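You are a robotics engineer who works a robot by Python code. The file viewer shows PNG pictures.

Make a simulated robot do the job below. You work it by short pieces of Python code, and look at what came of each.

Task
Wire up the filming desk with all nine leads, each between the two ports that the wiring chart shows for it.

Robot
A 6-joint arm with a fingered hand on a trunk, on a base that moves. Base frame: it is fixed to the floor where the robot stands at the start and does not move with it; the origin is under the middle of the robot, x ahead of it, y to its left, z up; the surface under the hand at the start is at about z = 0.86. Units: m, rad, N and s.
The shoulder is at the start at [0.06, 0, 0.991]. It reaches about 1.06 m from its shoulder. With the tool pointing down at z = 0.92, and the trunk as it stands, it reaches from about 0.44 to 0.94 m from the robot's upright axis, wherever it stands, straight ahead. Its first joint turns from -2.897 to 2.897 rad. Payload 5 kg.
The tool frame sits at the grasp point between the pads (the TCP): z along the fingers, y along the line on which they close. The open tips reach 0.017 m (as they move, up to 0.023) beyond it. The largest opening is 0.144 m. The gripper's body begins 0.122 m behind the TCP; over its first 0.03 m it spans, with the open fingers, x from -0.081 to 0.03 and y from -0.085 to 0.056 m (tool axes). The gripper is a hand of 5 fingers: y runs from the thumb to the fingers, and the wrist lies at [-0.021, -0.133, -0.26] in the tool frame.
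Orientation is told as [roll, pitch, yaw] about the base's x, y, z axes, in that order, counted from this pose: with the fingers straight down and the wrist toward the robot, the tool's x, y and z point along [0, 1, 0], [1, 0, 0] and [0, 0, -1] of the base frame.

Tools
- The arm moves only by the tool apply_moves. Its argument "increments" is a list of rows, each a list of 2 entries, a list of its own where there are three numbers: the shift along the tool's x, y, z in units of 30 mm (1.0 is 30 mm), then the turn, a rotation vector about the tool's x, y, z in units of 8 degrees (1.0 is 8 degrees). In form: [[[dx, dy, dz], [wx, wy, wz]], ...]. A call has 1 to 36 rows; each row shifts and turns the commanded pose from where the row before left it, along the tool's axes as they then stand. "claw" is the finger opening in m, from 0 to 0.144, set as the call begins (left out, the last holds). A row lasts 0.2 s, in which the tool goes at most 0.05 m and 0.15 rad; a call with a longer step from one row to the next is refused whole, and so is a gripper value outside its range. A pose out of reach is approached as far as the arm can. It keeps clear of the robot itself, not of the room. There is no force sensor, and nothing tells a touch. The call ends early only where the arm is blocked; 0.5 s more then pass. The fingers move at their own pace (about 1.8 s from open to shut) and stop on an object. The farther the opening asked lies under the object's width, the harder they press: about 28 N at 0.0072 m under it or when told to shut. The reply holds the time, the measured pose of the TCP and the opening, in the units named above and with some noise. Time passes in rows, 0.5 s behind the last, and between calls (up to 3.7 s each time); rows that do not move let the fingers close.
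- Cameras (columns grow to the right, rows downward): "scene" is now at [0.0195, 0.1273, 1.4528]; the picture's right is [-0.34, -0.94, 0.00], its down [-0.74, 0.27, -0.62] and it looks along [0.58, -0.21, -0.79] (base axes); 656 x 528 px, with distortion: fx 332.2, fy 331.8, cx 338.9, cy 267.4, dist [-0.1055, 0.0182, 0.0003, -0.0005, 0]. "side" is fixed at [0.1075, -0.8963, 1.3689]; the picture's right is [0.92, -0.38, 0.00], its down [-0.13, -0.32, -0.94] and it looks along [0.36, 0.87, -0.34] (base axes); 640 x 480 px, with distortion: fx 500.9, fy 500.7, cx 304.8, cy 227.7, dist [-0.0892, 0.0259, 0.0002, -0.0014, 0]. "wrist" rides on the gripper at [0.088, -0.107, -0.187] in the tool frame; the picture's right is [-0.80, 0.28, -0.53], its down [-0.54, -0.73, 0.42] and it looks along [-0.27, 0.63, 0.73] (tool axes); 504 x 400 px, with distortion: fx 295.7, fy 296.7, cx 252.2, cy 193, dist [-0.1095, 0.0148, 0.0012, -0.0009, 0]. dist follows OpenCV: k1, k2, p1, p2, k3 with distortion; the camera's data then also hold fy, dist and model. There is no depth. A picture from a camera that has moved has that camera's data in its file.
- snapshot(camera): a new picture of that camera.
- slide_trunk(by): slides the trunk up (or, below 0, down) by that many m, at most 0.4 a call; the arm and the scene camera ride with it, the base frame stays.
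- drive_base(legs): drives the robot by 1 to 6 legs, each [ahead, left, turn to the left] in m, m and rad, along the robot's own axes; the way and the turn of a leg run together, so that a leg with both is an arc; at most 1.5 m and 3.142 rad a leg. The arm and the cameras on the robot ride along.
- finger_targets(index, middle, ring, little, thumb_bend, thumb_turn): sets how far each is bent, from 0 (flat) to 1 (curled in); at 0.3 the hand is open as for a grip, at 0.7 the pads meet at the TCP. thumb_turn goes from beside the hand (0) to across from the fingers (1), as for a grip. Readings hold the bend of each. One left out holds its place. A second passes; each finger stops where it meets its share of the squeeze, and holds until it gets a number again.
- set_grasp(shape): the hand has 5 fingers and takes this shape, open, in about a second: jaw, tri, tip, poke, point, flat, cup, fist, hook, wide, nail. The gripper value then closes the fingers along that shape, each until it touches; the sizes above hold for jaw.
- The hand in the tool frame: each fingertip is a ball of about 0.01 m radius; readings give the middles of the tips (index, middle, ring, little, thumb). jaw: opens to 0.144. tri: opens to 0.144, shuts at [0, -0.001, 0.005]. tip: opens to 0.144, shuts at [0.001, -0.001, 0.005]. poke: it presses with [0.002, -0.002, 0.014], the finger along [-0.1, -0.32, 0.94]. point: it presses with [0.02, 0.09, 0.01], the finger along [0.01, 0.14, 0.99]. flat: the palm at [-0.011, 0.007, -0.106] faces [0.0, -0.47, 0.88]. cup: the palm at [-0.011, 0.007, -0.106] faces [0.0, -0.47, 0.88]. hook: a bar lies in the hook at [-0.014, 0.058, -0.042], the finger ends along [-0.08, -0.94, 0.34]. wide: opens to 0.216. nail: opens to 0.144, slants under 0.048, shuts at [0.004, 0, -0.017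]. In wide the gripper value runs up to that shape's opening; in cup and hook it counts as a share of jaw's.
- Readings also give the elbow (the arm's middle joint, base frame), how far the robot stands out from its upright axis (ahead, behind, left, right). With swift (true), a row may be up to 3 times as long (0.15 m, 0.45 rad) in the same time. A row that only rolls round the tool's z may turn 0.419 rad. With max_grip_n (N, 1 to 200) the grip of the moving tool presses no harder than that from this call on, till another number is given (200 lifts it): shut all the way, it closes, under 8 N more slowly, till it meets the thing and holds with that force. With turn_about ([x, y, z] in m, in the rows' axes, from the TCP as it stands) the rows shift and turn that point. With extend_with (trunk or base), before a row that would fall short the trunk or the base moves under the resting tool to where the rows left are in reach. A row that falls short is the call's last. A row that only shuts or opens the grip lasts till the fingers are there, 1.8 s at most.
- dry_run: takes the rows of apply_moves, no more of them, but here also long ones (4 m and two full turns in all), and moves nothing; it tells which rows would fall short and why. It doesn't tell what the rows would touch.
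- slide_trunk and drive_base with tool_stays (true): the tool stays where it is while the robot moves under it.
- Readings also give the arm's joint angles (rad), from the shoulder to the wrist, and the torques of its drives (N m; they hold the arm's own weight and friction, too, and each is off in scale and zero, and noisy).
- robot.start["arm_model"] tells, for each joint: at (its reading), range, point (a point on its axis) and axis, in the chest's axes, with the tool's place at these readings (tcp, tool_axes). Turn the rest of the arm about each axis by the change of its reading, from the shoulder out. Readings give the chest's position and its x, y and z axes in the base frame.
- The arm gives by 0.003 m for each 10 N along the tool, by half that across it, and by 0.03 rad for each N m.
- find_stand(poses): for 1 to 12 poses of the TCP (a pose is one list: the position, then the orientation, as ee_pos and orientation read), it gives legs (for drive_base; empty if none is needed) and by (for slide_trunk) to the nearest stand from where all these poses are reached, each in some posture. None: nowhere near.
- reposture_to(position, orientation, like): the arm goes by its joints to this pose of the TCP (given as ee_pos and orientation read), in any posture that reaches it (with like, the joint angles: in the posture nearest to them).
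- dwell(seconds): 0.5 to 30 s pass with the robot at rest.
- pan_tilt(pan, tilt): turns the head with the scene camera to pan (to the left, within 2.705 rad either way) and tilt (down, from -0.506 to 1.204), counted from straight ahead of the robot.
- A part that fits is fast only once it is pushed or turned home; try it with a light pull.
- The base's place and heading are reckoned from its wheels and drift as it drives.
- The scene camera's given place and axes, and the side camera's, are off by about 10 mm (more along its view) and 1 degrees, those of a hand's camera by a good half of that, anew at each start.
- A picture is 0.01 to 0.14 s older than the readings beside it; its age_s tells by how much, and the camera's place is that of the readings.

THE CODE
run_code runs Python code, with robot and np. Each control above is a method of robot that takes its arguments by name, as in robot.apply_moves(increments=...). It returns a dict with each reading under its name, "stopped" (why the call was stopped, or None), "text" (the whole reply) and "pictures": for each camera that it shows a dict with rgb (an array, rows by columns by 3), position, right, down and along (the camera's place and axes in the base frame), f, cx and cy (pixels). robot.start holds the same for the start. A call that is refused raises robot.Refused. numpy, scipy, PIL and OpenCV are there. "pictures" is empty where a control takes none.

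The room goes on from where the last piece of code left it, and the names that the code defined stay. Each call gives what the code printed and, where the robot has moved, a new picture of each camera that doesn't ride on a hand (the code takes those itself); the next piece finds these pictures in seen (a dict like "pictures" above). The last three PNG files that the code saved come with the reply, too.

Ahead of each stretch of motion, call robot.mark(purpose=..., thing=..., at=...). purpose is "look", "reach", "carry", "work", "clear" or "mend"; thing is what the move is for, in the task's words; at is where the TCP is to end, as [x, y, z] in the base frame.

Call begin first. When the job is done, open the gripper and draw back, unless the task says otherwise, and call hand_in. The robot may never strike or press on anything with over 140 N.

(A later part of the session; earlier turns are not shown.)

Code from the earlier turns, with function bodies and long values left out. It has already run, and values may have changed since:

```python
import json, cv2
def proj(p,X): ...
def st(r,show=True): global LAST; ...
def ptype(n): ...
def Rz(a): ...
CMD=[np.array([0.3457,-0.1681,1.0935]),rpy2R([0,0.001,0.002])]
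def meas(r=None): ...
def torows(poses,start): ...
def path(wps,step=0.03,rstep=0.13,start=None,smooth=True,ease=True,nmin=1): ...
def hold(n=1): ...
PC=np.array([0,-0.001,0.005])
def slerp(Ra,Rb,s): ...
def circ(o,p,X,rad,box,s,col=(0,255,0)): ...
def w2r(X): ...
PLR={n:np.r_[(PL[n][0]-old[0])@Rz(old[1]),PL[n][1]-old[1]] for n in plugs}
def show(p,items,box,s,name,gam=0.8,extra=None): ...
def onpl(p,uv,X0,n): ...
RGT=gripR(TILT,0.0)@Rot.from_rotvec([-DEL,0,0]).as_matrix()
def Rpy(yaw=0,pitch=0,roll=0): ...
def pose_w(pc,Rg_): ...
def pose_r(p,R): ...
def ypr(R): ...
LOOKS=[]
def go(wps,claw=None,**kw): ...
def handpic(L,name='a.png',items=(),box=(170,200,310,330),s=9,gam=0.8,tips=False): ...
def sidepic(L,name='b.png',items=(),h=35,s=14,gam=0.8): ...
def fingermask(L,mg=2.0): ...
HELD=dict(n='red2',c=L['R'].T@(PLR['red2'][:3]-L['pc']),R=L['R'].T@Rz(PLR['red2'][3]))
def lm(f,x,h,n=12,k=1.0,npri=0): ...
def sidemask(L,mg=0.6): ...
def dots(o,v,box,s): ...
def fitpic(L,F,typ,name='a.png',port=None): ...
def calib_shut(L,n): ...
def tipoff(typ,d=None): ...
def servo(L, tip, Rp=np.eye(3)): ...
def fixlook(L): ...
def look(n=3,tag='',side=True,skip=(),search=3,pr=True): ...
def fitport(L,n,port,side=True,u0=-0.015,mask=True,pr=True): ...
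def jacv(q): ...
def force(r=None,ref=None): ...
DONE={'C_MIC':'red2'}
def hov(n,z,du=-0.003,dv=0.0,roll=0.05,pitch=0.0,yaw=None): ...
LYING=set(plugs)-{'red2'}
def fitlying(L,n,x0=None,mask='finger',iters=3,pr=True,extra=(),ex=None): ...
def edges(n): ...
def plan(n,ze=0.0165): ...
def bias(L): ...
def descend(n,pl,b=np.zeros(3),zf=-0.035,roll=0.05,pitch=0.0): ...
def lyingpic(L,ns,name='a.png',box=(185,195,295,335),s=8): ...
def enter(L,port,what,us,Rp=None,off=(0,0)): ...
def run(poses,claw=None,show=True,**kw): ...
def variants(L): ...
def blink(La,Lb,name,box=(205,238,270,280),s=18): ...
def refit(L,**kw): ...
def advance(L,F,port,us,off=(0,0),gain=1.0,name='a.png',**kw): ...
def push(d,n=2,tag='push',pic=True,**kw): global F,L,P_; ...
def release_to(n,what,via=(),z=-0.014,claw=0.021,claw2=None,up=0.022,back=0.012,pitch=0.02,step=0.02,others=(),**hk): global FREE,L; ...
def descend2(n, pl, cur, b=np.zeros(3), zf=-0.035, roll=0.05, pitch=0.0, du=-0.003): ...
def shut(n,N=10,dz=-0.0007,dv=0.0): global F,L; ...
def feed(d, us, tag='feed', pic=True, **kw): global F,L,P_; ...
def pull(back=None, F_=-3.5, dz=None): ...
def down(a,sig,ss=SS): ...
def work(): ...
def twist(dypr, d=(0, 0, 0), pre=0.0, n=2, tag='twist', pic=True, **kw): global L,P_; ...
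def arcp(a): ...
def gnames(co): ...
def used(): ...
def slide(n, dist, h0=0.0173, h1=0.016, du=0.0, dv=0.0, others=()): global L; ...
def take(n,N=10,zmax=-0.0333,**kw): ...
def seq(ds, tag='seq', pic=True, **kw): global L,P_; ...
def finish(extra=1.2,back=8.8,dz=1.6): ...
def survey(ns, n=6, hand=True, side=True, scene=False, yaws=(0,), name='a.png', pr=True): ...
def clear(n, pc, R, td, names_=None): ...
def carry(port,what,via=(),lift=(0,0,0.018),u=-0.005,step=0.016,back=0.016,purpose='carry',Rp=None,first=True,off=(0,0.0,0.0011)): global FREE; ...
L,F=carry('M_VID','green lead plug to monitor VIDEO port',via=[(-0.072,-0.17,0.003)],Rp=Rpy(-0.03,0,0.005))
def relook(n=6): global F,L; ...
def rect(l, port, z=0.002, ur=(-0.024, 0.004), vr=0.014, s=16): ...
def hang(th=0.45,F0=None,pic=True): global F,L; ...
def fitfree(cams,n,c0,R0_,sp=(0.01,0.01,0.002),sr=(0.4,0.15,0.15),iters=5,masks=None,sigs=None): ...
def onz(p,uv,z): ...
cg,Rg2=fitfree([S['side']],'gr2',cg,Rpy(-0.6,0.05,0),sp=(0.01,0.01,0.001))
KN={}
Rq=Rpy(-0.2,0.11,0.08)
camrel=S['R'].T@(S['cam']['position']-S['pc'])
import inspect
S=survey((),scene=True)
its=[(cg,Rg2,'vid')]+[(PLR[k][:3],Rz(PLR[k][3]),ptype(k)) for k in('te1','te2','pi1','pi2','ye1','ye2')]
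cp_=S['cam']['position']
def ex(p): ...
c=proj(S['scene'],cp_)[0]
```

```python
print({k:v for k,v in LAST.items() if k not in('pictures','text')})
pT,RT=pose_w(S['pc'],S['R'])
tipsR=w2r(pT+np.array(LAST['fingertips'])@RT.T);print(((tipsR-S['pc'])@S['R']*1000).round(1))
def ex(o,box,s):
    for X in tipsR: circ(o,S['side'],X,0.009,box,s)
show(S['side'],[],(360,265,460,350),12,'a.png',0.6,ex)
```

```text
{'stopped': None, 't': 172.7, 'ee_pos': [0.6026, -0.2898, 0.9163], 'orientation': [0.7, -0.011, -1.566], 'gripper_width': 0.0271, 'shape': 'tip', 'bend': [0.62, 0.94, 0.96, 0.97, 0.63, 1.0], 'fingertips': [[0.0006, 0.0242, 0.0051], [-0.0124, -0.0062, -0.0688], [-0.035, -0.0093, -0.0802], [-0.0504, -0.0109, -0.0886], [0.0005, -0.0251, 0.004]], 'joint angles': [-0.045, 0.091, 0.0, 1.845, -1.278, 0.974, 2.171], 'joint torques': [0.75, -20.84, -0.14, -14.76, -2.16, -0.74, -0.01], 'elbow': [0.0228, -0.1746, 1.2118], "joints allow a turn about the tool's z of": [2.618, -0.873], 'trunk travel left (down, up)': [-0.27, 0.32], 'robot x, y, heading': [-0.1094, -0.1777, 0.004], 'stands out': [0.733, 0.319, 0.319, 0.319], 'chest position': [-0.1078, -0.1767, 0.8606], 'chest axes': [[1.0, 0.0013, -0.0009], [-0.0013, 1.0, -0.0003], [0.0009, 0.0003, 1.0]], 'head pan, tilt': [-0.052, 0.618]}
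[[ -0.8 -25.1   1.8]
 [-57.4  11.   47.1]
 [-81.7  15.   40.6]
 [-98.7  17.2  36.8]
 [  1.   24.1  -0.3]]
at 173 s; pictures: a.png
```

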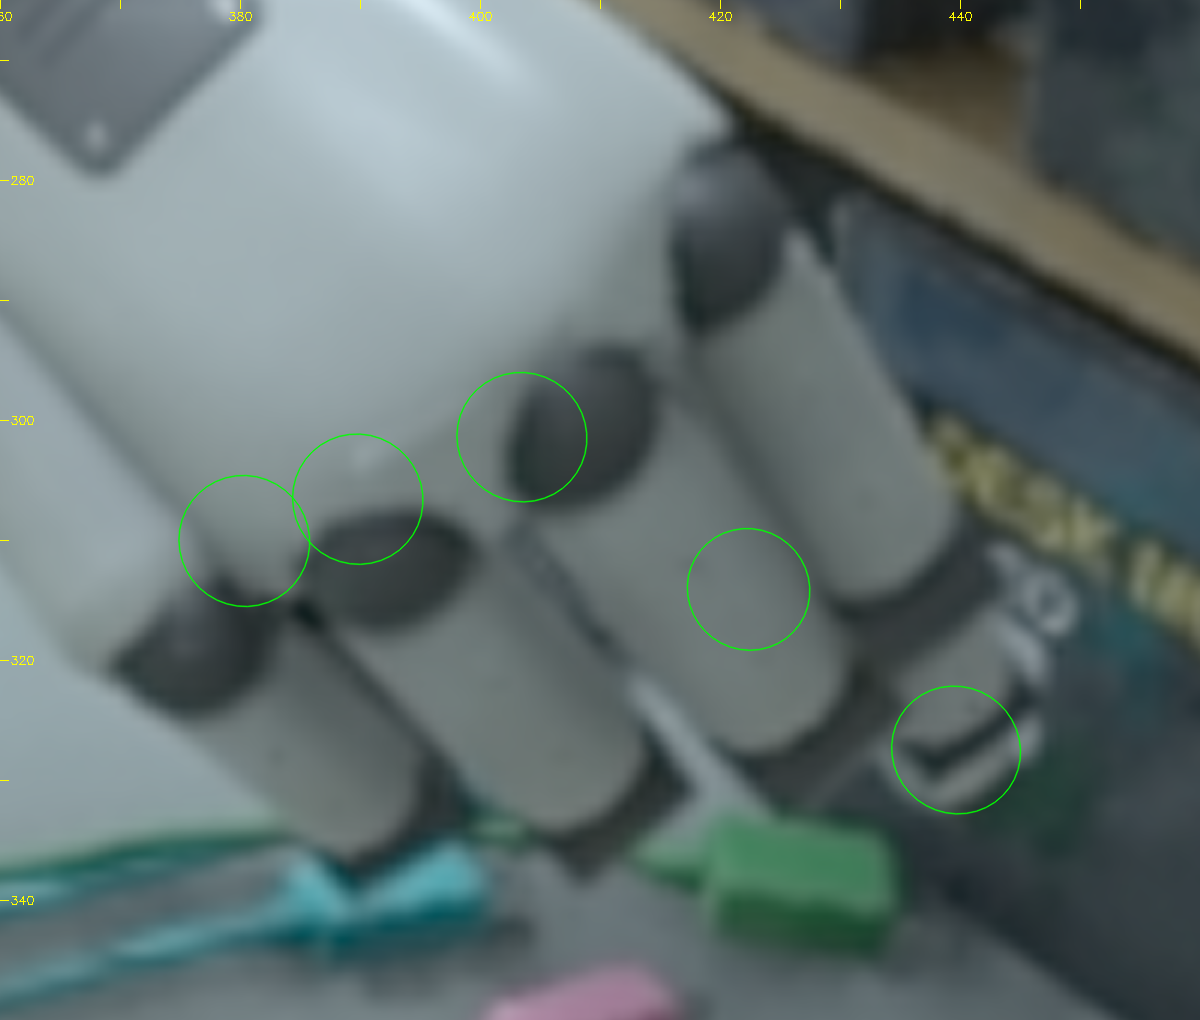

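```python
for nm,uv in dict(mid_c=(425,323),mid_low=(426,333.5),ring_c=(408,329),ring_low=(408.5,338.3),lit_c=(391,332),lit_low=(391,338.5),idx_pip=(436,311),idx_mcp=(420,285),mid_mcp=(408,301)).items():
    out=[]
    for dv in(-0.015,-0.025,-0.035,-0.045,-0.055):
        X=onpl(S['side'],np.array(uv,float),S['pc']+[0,dv,0],np.array([0,1.,0]))
        rel=(X-S['pc'])@S['R'];tl=RGT.T@rel+PC
        out.append(((rel*1000).round(0).astype(int).tolist(),(tl*1000).round(0).astype(int).tolist()))
    print(nm,out)
```

```text
mid_c [([-27, -16, 12], [-12, 17, -20]), ([-36, -26, 21], [-14, 28, -32]), ([-46, -36, 29], [-15, 39, -44]), ([-55, -46, 38], [-17, 50, -56]), ([-65, -56, 46], [-18, 61, -68])]
mid_low [([-21, -17, -10], [-23, 16, 0]), ([-31, -27, -1], [-24, 27, -12]), ([-41, -37, 8], [-26, 38, -25]), ([-50, -47, 17], [-27, 49, -37]), ([-60, -57, 26], [-28, 60, -49])]
ring_c [([-64, -18, 11], [-41, 20, -44]), ([-73, -28, 20], [-42, 31, -55]), ([-81, -38, 28], [-43, 42, -67]), ([-90, -48, 37], [-44, 53, -78]), ([-99, -58, 46], [-45, 64, -90])]
ring_low [([-60, -18, -8], [-51, 20, -27]), ([-69, -28, 1], [-52, 31, -39]), ([-78, -38, 10], [-52, 42, -51]), ([-87, -48, 19], [-53, 53, -62]), ([-96, -58, 28], [-54, 64, -74])]
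lit_c [([-100, -19, 16], [-65, 24, -71]), ([-108, -29, 25], [-65, 35, -82]), ([-116, -39, 33], [-66, 46, -93]), ([-124, -49, 42], [-66, 57, -104]), ([-132, -59, 50], [-67, 68, -115])]
lit_low [([-99, -20, 4], [-72, 24, -61]), ([-107, -30, 12], [-73, 35, -72]), ([-115, -40, 21], [-73, 46, -83]), ([-123, -50, 30], [-73, 57, -94]), ([-131, -60, 38], [-74, 67, -105])]
idx_pip [([-4, -14, 29], [16, 15, -19]), ([-14, -24, 37], [14, 26, -31]), ([-24, -34, 46], [12, 37, -43]), ([-34, -44, 54], [10, 48, -54]), ([-44, -54, 62], [8, 59, -66])]
idx_mcp [([-48, -13, 89], [22, 20, -92]), ([-57, -23, 96], [20, 31, -103]), ([-66, -33, 103], [18, 42, -113]), ([-75, -43, 110], [16, 53, -124]), ([-84, -53, 117], [14, 64, -134])]
mid_mcp [([-70, -15, 65], [-10, 22, -89]), ([-79, -25, 73], [-12, 33, -99]), ([-87, -35, 80], [-13, 43, -110]), ([-96, -45, 88], [-15, 54, -121]), ([-105, -55, 96], [-16, 65, -131])]
at 173 s; pictures: none, as the robot has not moved
```

```python
Rn=Rpy(0.08,0.08,0.085);td=0.058
idx=np.array([-0.0118,-0.2405,-0.0346])
pcB=idx-Rn@[-0.0008,-td/2-0.0005,0.0017]
print('pinch',pcB*1000,'thumb',(pcB+Rn@[0.001,td/2-0.0005,-0.0003])*1000)
for d in(0,0.007,0.014): print(clear('gr2',pcB+[0,d,0],Rn,td,['te1','te2','pi1']))
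print(clear('gr2',pcB,Rn,td,['gr2']))
b=L['pc']-L['cmd'][0];print('bias now',(S['pc']-S['cmd'][0])*1000,ypr(S['R']@S['cmd'][1].T))
print('cam',(pcB+Rn@[-0.059,0.12,0.196])*1000)
```

```text
pinch [ -13.301  -210.9877  -33.8559] thumb [ -14.4099 -182.5629  -31.8219]
{}
{}
{}
{'index-gr2': np.float64(5.6), 'thumb-gr2': np.float64(4.7)}
bias now [ 0.3657 -0.1795 -1.6968] [0.002  0.0002 0.0035]
cam [ -63.7813 -111.7777  175.682 ]
at 173 s; pictures: none, as the robot has not moved
```

```python
pB=pcB+[-0.0003,0,0.0009]
robot.mark(purpose='mend',thing='straighten the fallen green plug',at=pose_w(pB+[0,0.013,0],Rn)[0].tolist())
go([(pB+[-0.001,-0.0005,0.014],Rn),(pB,Rn)],step=0.011,rstep=0.06,claw=0.039,max_grip_n=20,show=False)
L=look(tag='gr2 beside',n=4,skip=tuple(DONE));print(force(),(L['tips']*1000).round(1).tolist())
cg,Rg2=fitfree([L['cam'],L['side']],'gr2',cg,Rg2,masks=[fingermask(L,1.0),sidemask(L)])
handpic(L,'a.png',items=[(cg,Rg2,'vid')],box=(185,195,305,335),s=8,tips=True)
sidepic(L,'b.png',items=[(cg,Rg2,'vid')],h=45,s=12)
```

```text
look gr2 beside 1 ports; pinch [ -13.  -211.8  -33.5] ypr [0.081 0.079 0.082] | vs cmd [ 0.6 -0.9 -0.6] [ 0.001 -0.001 -0.003] tipdist 60.5
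[-2.4  1.5  2. ] [[-11.4, -242.0, -32.9], [-14.7, -181.6, -32.0]]
gr2 c [ -21.8 -210.1  -35.8] ypr [-0.665  0.129  0.018] sd [0.32 0.61 1.11 0.02 0.05 0.03] cost/n 0.7
at 174 s; pictures: scene, side, a.png, b.png
```

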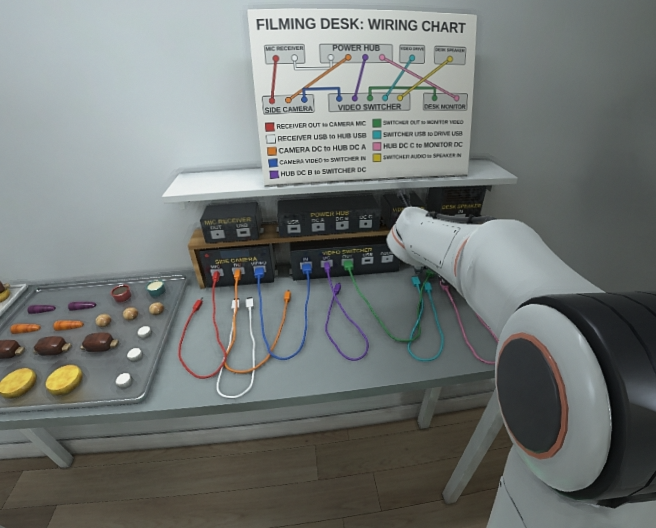

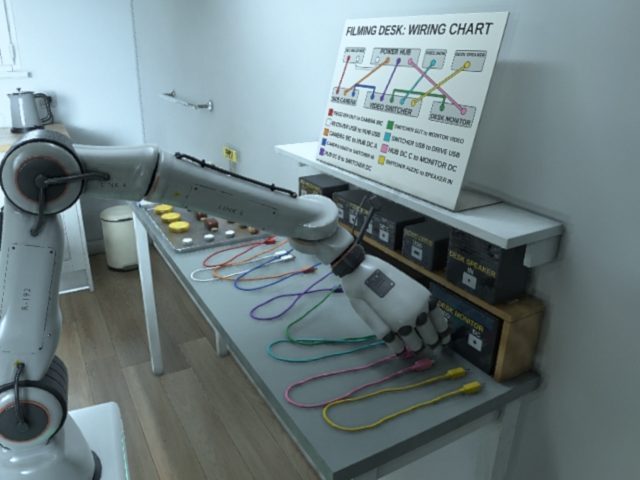

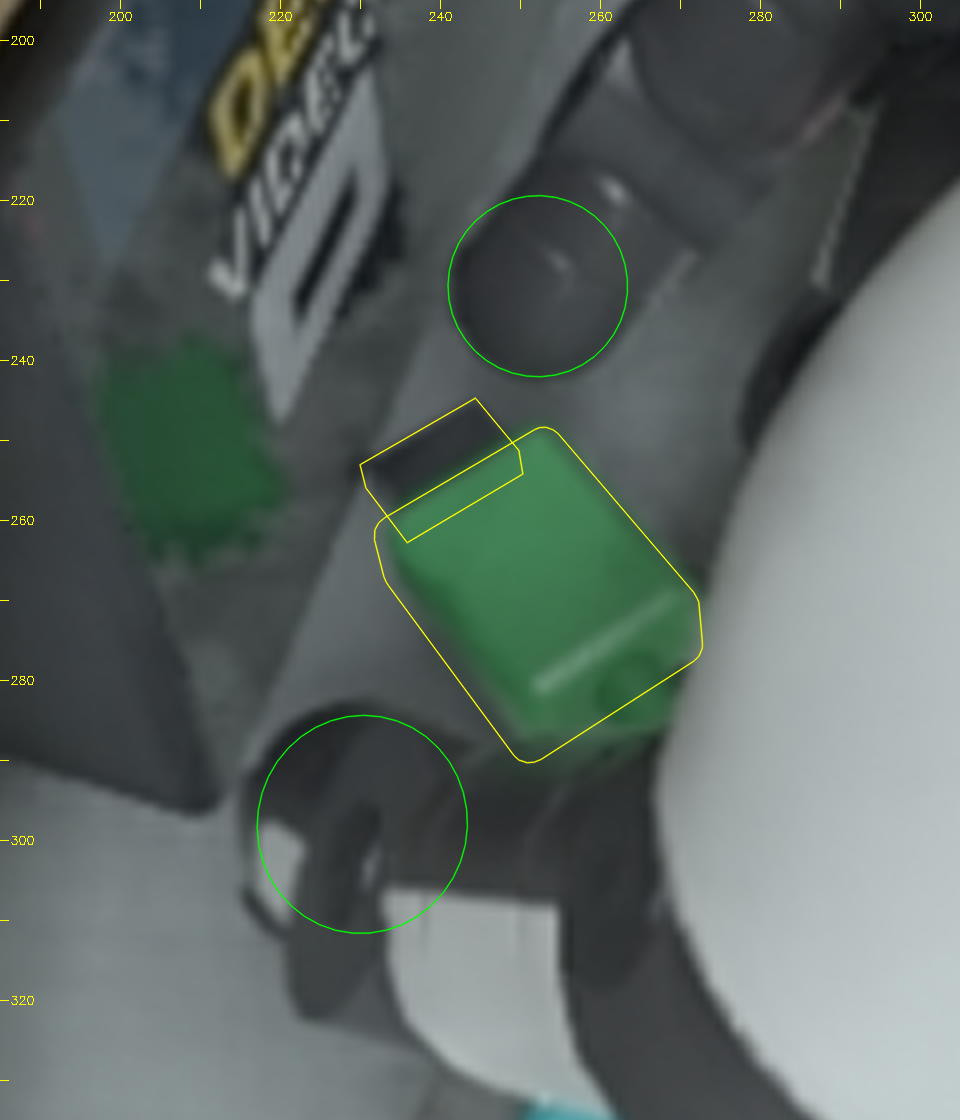

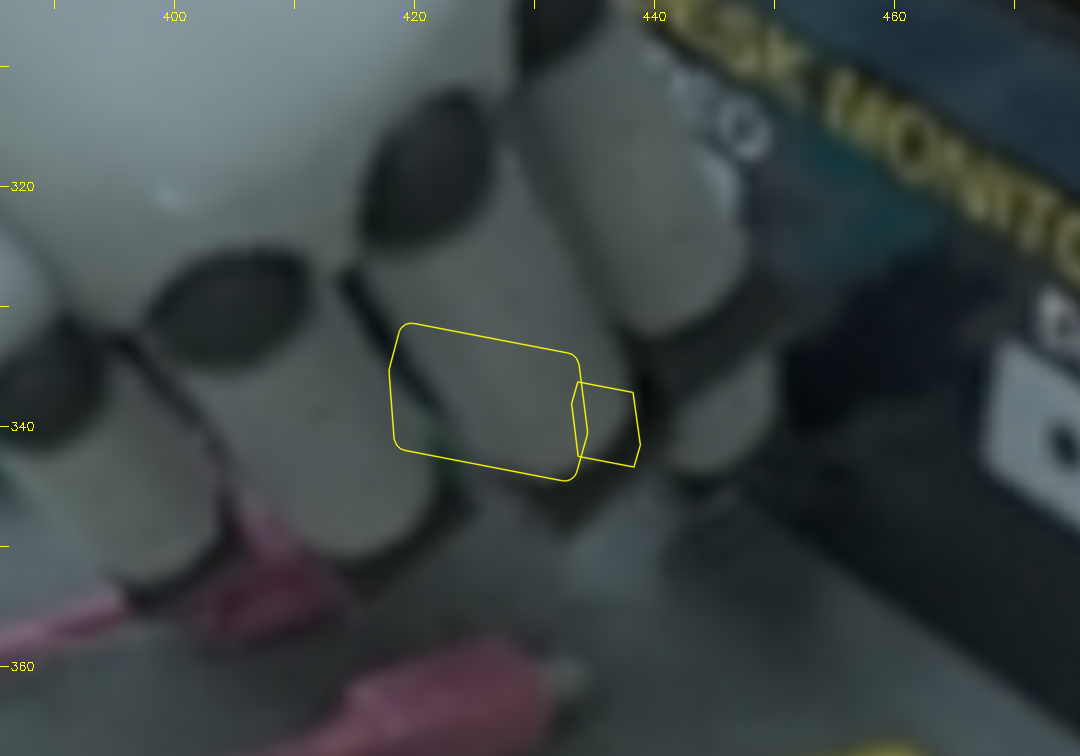

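```python
cp,cR=pose_r(*CMD);Rn2=Rpy(0.08,0.08,0.115)
ps=[pose_w(cp+[-0.0003*f,0.015*f,-0.0007*g],slerp(cR,Rn2,g)) for f,g in((0.08,0.6),(0.28,1),(0.53,1),(0.78,1),(0.95,1),(1,1))]
run(ps,show=False)
L=look(tag='gr2 nudged',n=4,skip=tuple(DONE));print(force(),(L['tips']*1000).round(1).tolist())
best=None
cg,Rg2=fitfree([L['cam']],'gr2',np.array([-0.023,-0.205,-0.0365]),Rpy(-0.25,0.11,0),sp=(0.01,0.01,0.0008),sr=(0.4,0.04,0.05),iters=7,masks=[fingermask(L,1.0)])
handpic(L,'a.png',items=[(cg,Rg2,'vid')],box=(185,195,305,335),s=8,tips=True)
```

```text
look gr2 nudged 1 ports; pinch [ -13.9 -198.5  -32.4] ypr [0.082 0.079 0.108] | vs cmd [-0.  -2.5  1.3] [ 0.003 -0.002 -0.007] tipdist 62.3
[-2.6  4.  -4.2] [[-12.8, -230.4, -34.4], [-15.6, -168.3, -30.0]]
gr2 c [ -22.4 -200.1  -36.6] ypr [-0.667  0.098 -0.018] sd [0.26 0.43 0.76 0.02 0.03 0.03] cost/n 0.7
at 176 s; pictures: scene, side, a.png
```

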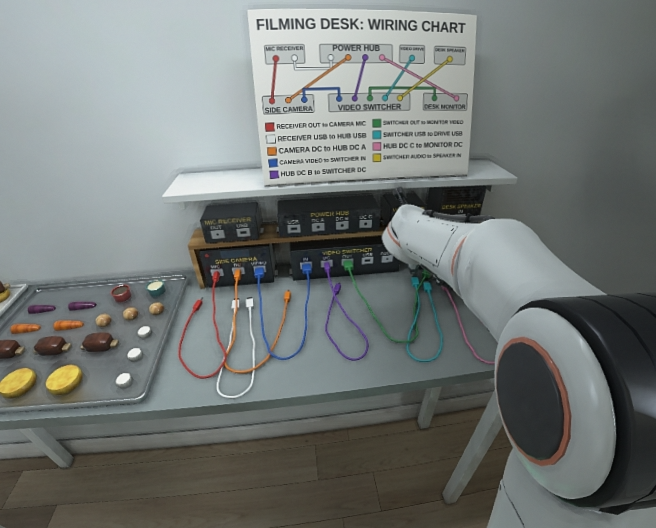

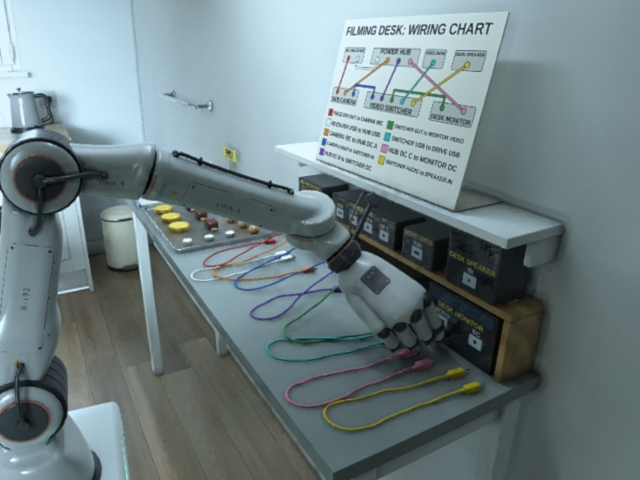

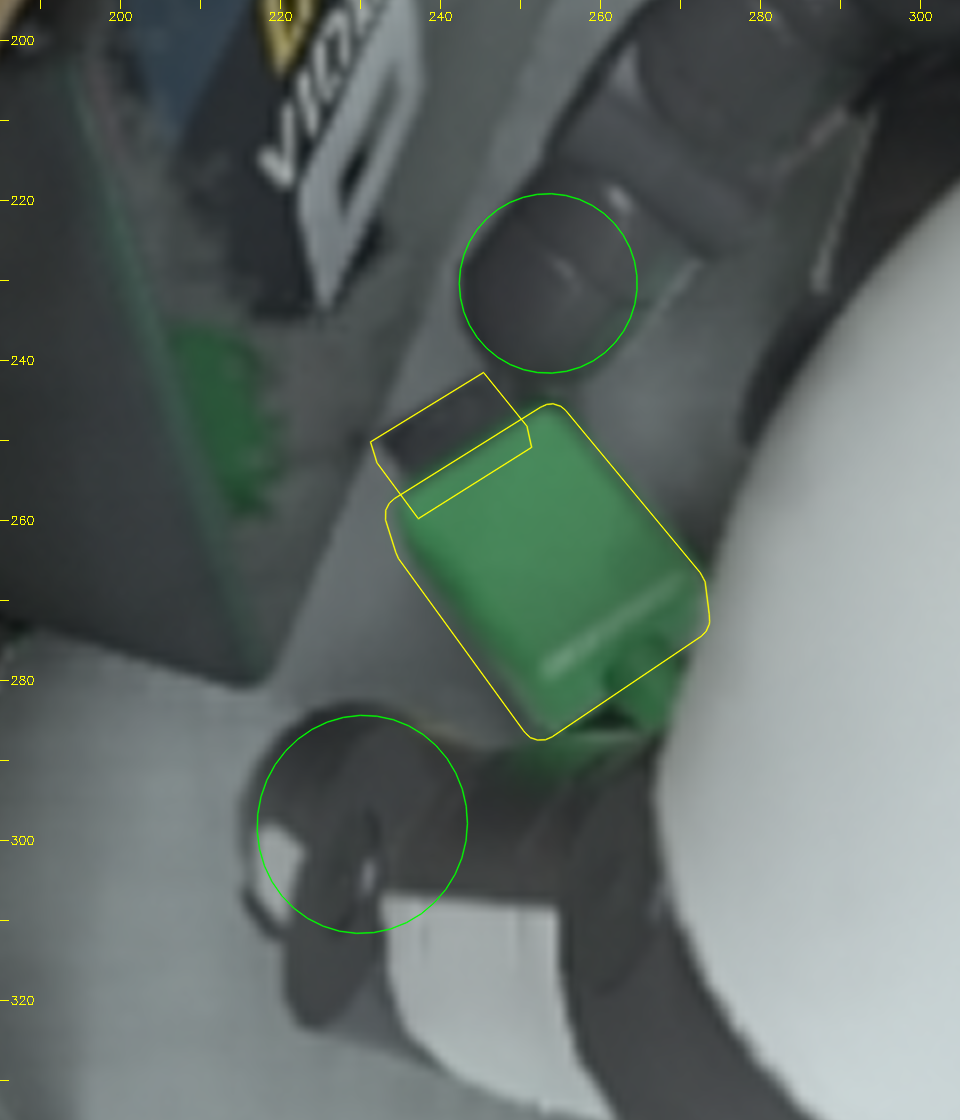

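```python
cp,cR=pose_r(*CMD)
Rf=Rpy(-0.07,0.08,0.055);pf=np.array([-0.029,-0.2095,-0.0322])
robot.mark(purpose='mend',thing='straighten the fallen green plug',at=pose_w(pf,Rf)[0].tolist())
go([(np.array([-0.0185,-0.2045,-0.0320]),slerp(cR,Rf,0.45)),(pf,Rf)],step=0.0042,rstep=0.04,show=False)
L=look(tag='gr2 swung',n=4,skip=tuple(DONE));print(force(),(L['tips']*1000).round(1).tolist())
cg,Rg2=fitfree([L['cam']],'gr2',np.array([-0.024,-0.205,-0.0365]),Rpy(-0.4,0.1,0),sp=(0.01,0.01,0.0008),sr=(0.4,0.04,0.05),iters=7,masks=[fingermask(L,1.0)])
handpic(L,'a.png',items=[(cg,Rg2,'vid')],box=(185,195,305,335),s=8,tips=True)
```

```text
look gr2 swung 1 ports; pinch [ -28.1 -211.   -33.3] ypr [-0.067  0.08   0.053] | vs cmd [ 0.9 -1.5 -1.1] [ 0.003 -0.    -0.002] tipdist 60.7
[-2.4  0.3  1.9] [[-30.6, -241.3, -33.7], [-25.4, -180.8, -32.6]]
gr2 c [ -27.8 -205.4  -36.7] ypr [-0.779  0.082  0.005] sd [0.2  0.45 0.74 0.02 0.03 0.03] cost/n 0.6
at 178 s; pictures: scene, side, a.png
```

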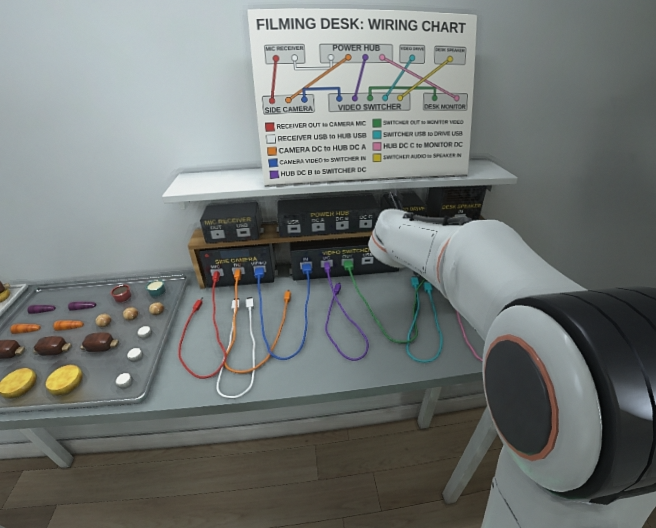

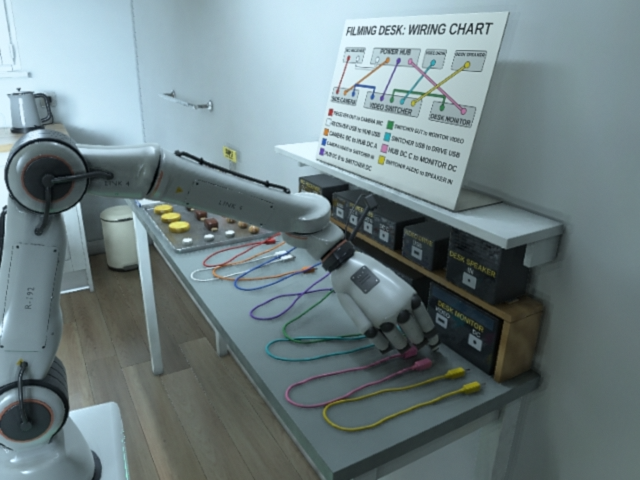

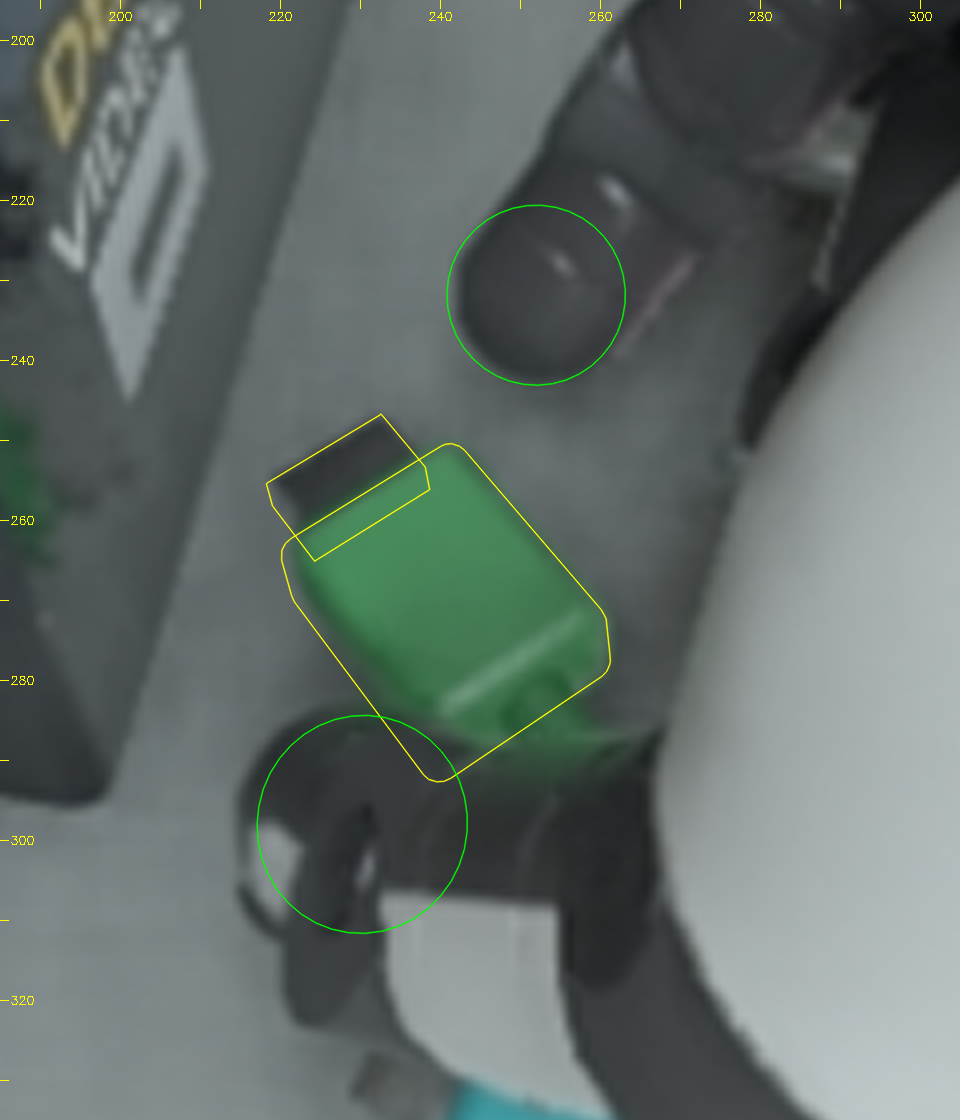

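```python
def housing(pc,R):
    # gap (mm) between the hand camera's housing and the top shelf
    a=np.array([-0.24,0.685,0.69]);X=pc+(np.array([-0.059,0.12,0.196])+np.linspace(0.008,0.034,8)[:,None]*a)@R.T
    du=np.maximum(-0.042-X[:,0],0);dz=np.maximum(np.maximum(0.197-X[:,2],X[:,2]-0.213),0)
    return round((np.hypot(du,dz).min()-0.009)*1000,1)
Rf=Rpy(-0.18,0.06,0.085);pf=np.array([-0.029,-0.2042,-0.0328])
print('housing gap',housing(pf+[0.001,0,-0.001],Rf),housing(pf+[0.001,0,0.012],Rf))
robot.mark(purpose='mend',thing='pick up the fallen green plug',at=pose_w(pf,Rf)[0].tolist())
go([(pf,Rf)],step=0.004,rstep=0.05,show=False)
cp,cR=pose_r(*CMD)
run([pose_w(cp+[0,0.0012,-0.0008],cR)],claw=0.0,max_grip_n=7,show=False)
L=look(tag='gr2 skew shut',n=4,skip=tuple(DONE));print(force(),(L['tips']*1000).round(1).tolist())
cg,Rg2=fitfree([L['cam']],'gr2',np.array([-0.028,-0.205,-0.0367]),Rpy(-0.6,0.08,0),sp=(0.01,0.01,0.0008),sr=(0.4,0.04,0.05),iters=7,masks=[fingermask(L,1.0)])
print('tips in plug frame',(((L['tips']-cg)@Rg2)*1000).round(1).tolist())
handpic(L,'a.png',items=[(cg,Rg2,'vid')],box=(185,195,305,335),s=8,tips=True)
```

```text
housing gap 6.6 5.3
look gr2 skew shut 1 ports; pinch [ -28.9 -204.4  -33.9] ypr [-0.171  0.058  0.082] | vs cmd [ 0.1 -1.4 -0.3] [ 0.009 -0.001 -0.004] tipdist 49.9
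[-2.5  1.6 -1.6] [[-33.0, -230.0, -34.5], [-24.6, -180.8, -31.9]]
gr2 c [ -27.7 -203.4  -36.7] ypr [-0.538  0.076  0.048] sd [0.19 0.44 0.72 0.02 0.03 0.03] cost/n 0.9
tips in plug frame [[8.9, -25.4, 4.1], [-9.3, 21.1, 3.1]]
at 180 s; pictures: scene, side, a.png
```

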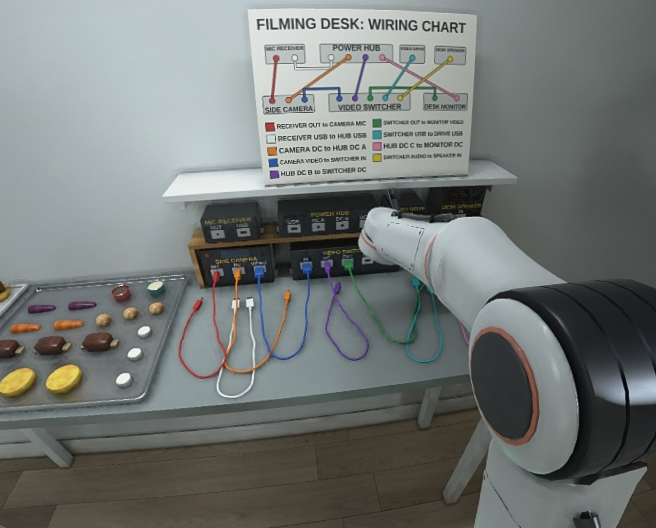

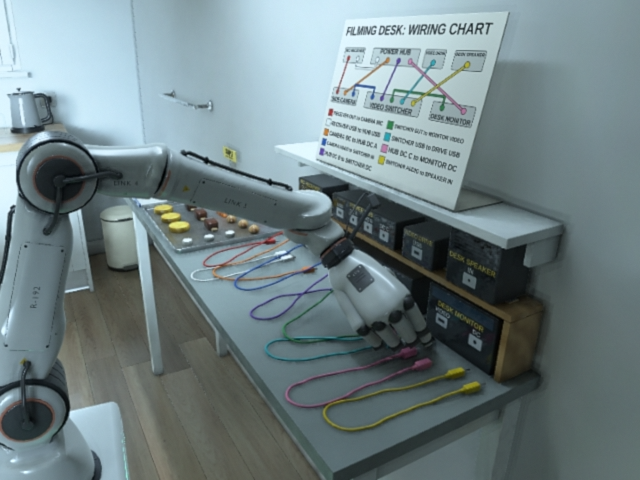

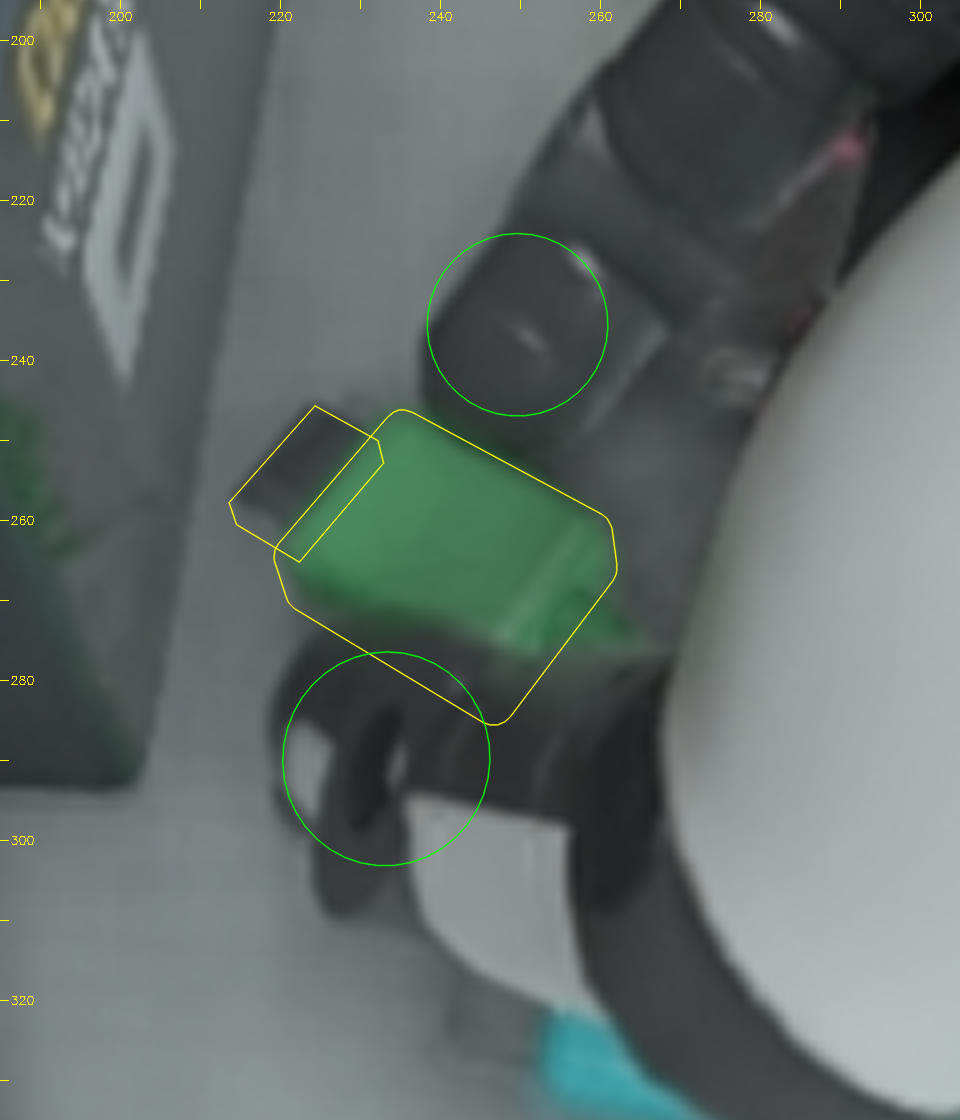

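```python
r=robot.snapshot(camera='wrist');print({k:v for k,v in r.items() if k not in('pictures',)})
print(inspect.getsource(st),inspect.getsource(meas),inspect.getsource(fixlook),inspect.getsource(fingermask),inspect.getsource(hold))
```

```text
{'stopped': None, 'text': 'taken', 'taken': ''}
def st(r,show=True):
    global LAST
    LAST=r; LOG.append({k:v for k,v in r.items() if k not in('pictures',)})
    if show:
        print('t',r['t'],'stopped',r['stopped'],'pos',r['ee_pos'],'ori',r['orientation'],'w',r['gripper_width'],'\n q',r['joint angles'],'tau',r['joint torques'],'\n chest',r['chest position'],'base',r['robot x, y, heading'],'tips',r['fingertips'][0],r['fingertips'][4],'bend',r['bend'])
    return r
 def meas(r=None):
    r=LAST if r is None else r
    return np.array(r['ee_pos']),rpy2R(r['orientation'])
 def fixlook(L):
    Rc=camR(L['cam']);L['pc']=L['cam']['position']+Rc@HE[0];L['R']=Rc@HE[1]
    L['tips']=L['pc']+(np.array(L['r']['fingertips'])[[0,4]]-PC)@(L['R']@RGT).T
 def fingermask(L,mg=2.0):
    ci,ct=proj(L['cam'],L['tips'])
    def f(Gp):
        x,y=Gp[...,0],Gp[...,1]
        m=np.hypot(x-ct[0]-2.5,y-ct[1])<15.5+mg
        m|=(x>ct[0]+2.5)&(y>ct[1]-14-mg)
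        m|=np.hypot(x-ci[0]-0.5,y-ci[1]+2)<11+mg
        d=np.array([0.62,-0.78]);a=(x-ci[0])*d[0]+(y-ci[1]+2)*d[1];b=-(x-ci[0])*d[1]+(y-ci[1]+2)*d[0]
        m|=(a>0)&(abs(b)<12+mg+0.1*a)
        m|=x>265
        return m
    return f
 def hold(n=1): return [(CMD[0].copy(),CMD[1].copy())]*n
at 180 s; pictures: none, as the robot has not moved
```

```python
run(hold(1),show=False)
L=look(tag='gr2 skew shut',n=4,skip=tuple(DONE));print(force(),(L['tips']*1000).round(1).tolist())
cg,Rg2=fitfree([L['cam']],'gr2',np.array([-0.028,-0.204,-0.0367]),Rpy(-0.45,0.08,0),sp=(0.01,0.01,0.0008),sr=(0.4,0.04,0.05),iters=7,masks=[fingermask(L,1.0)])
print('tips in plug frame',(((L['tips']-cg)@Rg2)*1000).round(1).tolist())
handpic(L,'a.png',items=[(cg,Rg2,'vid')],box=(185,195,305,335),s=8,tips=True)
```

```text
look gr2 skew shut 1 ports; pinch [ -28.8 -204.5  -34.2] ypr [-0.171  0.059  0.083] | vs cmd [ 0.2 -1.5 -0.6] [ 0.009 -0.001 -0.003] tipdist 41.1
[-2.8 -0.8 -0.3] [[-32.1, -223.9, -34.4], [-25.1, -183.5, -31.4]]
gr2 c [ -27.3 -203.6  -36.9] ypr [-0.504  0.066  0.012] sd [0.19 0.49 0.73 0.02 0.03 0.03] cost/n 0.6
tips in plug frame [[5.4, -20.1, 3.1], [-8.1, 18.6, 4.7]]
at 181 s; pictures: scene, side, a.png
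```

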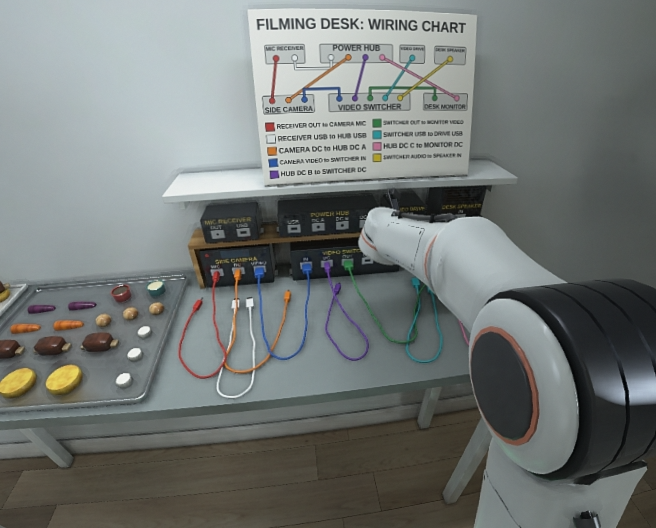

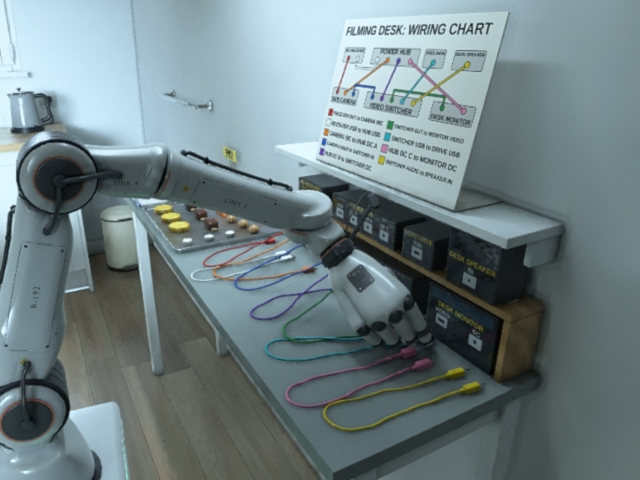

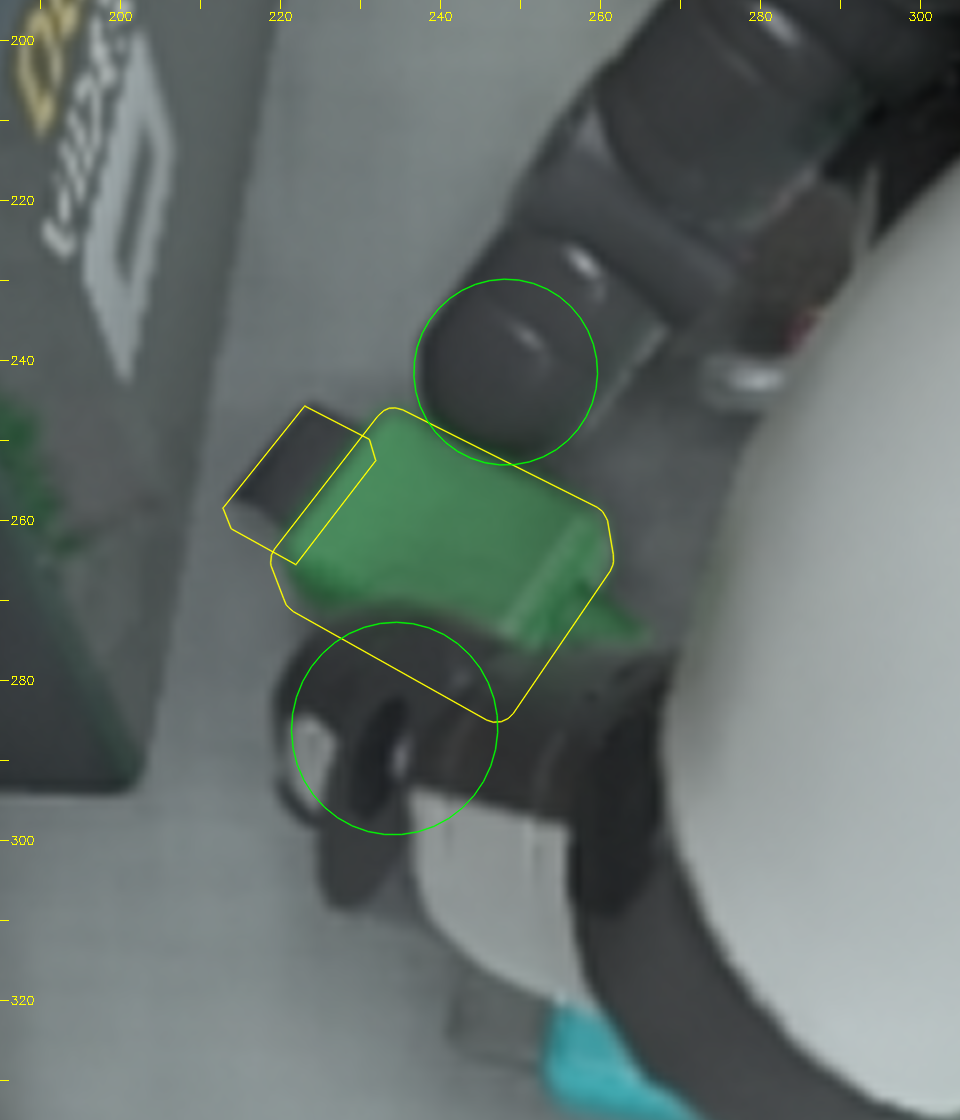

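```python
HELD.update(c=L['R'].T@(cg-L['pc']),R=L['R'].T@Rg2);HELD['c0']=HELD['c'];HELD['R0']=HELD['R'];print(HELD)
its=[(PLR[k][:3],Rz(PLR[k][3]),ptype(k)) for k in('te1','te2','pi1','pi2')]
show(L['cam'],its,(190,200,350,400),5,'a.png',0.8)
c=proj(L['side'],PLR['te2'][:3])[0];show(L['side'],its,(c[0]-60,c[1]-35,c[0]+60,c[1]+35),10,'b.png',0.7)
for k in(-3,-2):
    l=LOOKS[k];print(l['tag'])
x=fitlying(LOOKS[-3],'te1',mask='none',ex=lambda g:(g[...,1]<330+(g[...,0]-240)*0.45))
```

```text
{'n': 'gr2', 'c': array([ 0.0015,  0.0009, -0.0027]), 'R': array([[ 0.9453,  0.3263, -0.0001],
       [-0.3259,  0.9441,  0.05  ],
       [ 0.0164, -0.0472,  0.9987]]), 'd': array([0.0274, 0.0208, 0.0104, 0.0084, 0.014 , 0.004 , 0.0072, 0.0039, 0.002 ]), 'c0': array([ 0.0015,  0.0009, -0.0027]), 'R0': array([[ 0.9453,  0.3263, -0.0001],
       [-0.3259,  0.9441,  0.05  ],
       [ 0.0164, -0.0472,  0.9987]])}
gr2 swung
gr2 skew shut
lying te1 [ -53.  -160.1  -38.9] -0.217 moved [-1.99  1.11 -0.15] cost/n 1.6
at 181 s; pictures: a.png, b.png
```

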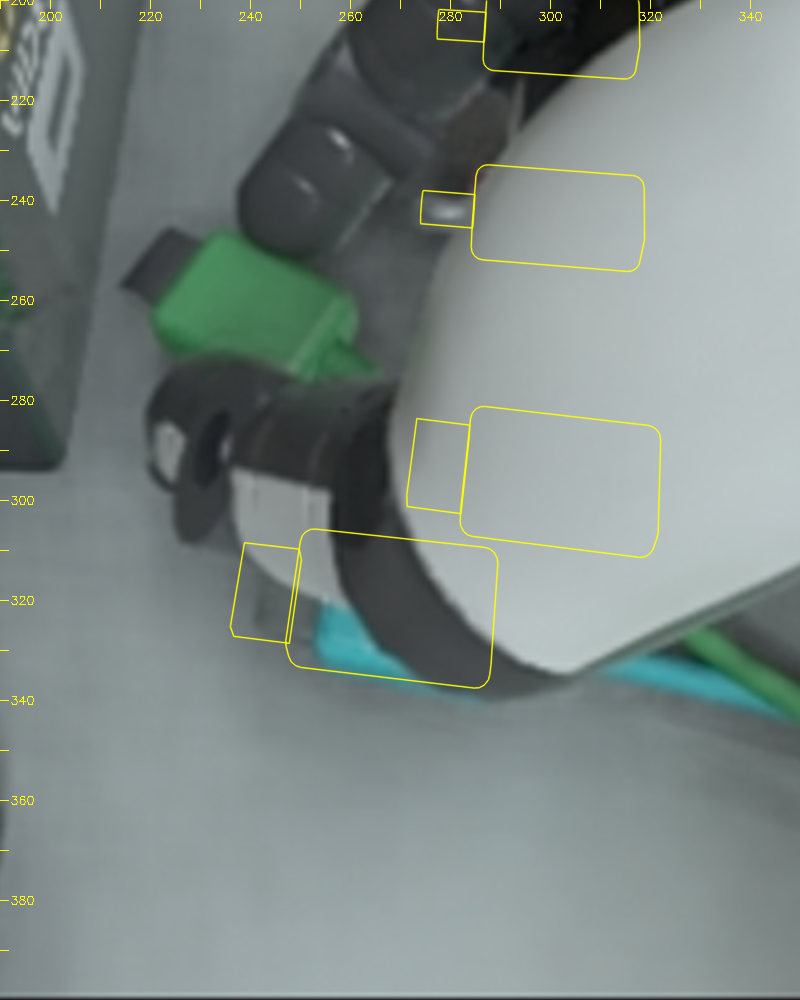

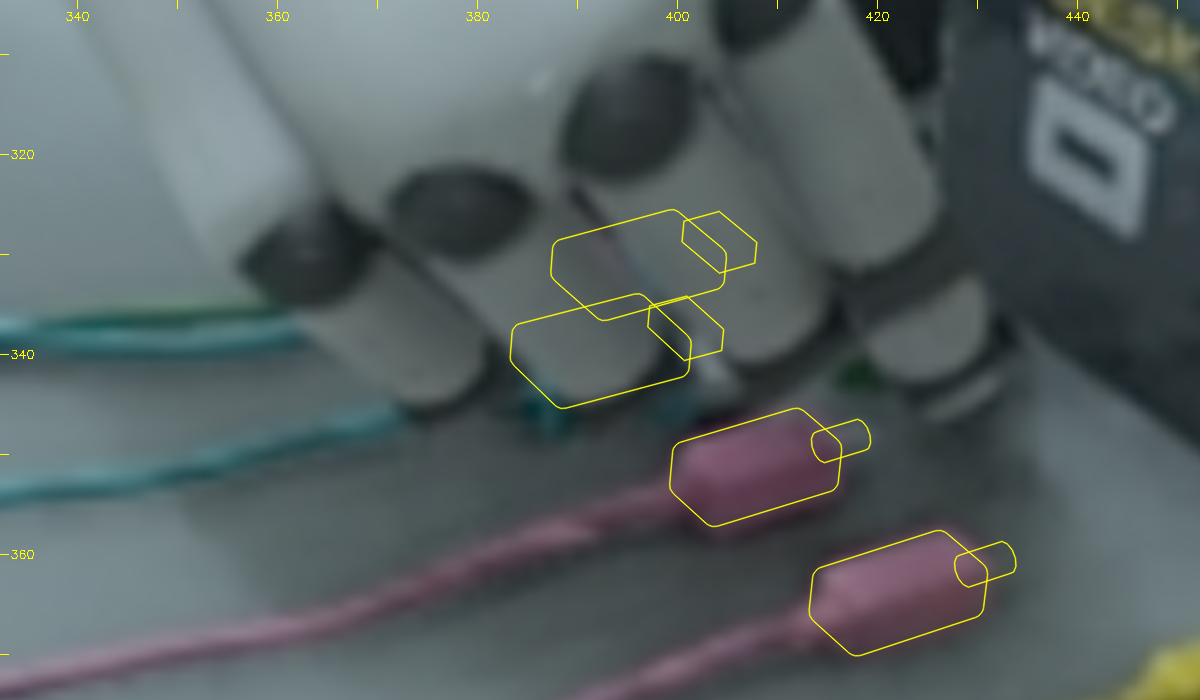

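```python
PLR['te1']=np.array([-0.0545,-0.160,-0.0389,-0.12])
PLR['pi1']=fitlying(L,'pi1',mask='none',ex=lambda g:np.ones(g.shape[:2],bool),extra=[L['side']]) if False else PLR['pi1']
Rp=Rz(0.03);Rh=Rp@HELD['R'].T
cS=PLR['pi1'][:3]+Rz(PLR['pi1'][3])@[0.0065,0,0];cS[2]=-0.0318+0.0052
pS=cS-Rh@HELD['c']
print(pS*1000,ypr(Rh),housing(pS,Rh))
cp,cR=pose_r(*CMD)
W=[(cp+[-0.002,0,0.009],slerp(cR,Rh,0.1)),(cp*0.6+pS*0.4+[0,0,0.013],slerp(cR,Rh,0.6)),(pS+[0.003,0.002,0.007],Rh),(pS+[0,0,0.0015],Rh)]
ps=path([pose_w(*w) for w in W],step=0.009,rstep=0.07)
print(len(ps),[housing(*pose_r(*p)) for p in ps])
print(robot.dry_run(increments=torows(ps,CMD))['text'][:400])
```

```text
[ -70.6121 -226.7922  -23.9414] [0.3624 0.0001 0.05  ] 118.1
11 [np.float64(13.1), np.float64(20.1), np.float64(29.8), np.float64(41.1), np.float64(53.4), np.float64(66.2), np.float64(80.8), np.float64(94.4), np.float64(106.1), np.float64(114.8), np.float64(118.0)]
every row is in reach
fingertips at the last pose, as now bent (base frame): [[0.571, -0.321, 0.884], [0.5, -0.325, 0.94], [0.477, -0.331, 0.933], [0.461, -0.34, 0.928], [0.553, -0.285, 0.885]]
at 181 s; pictures: scene, side
```

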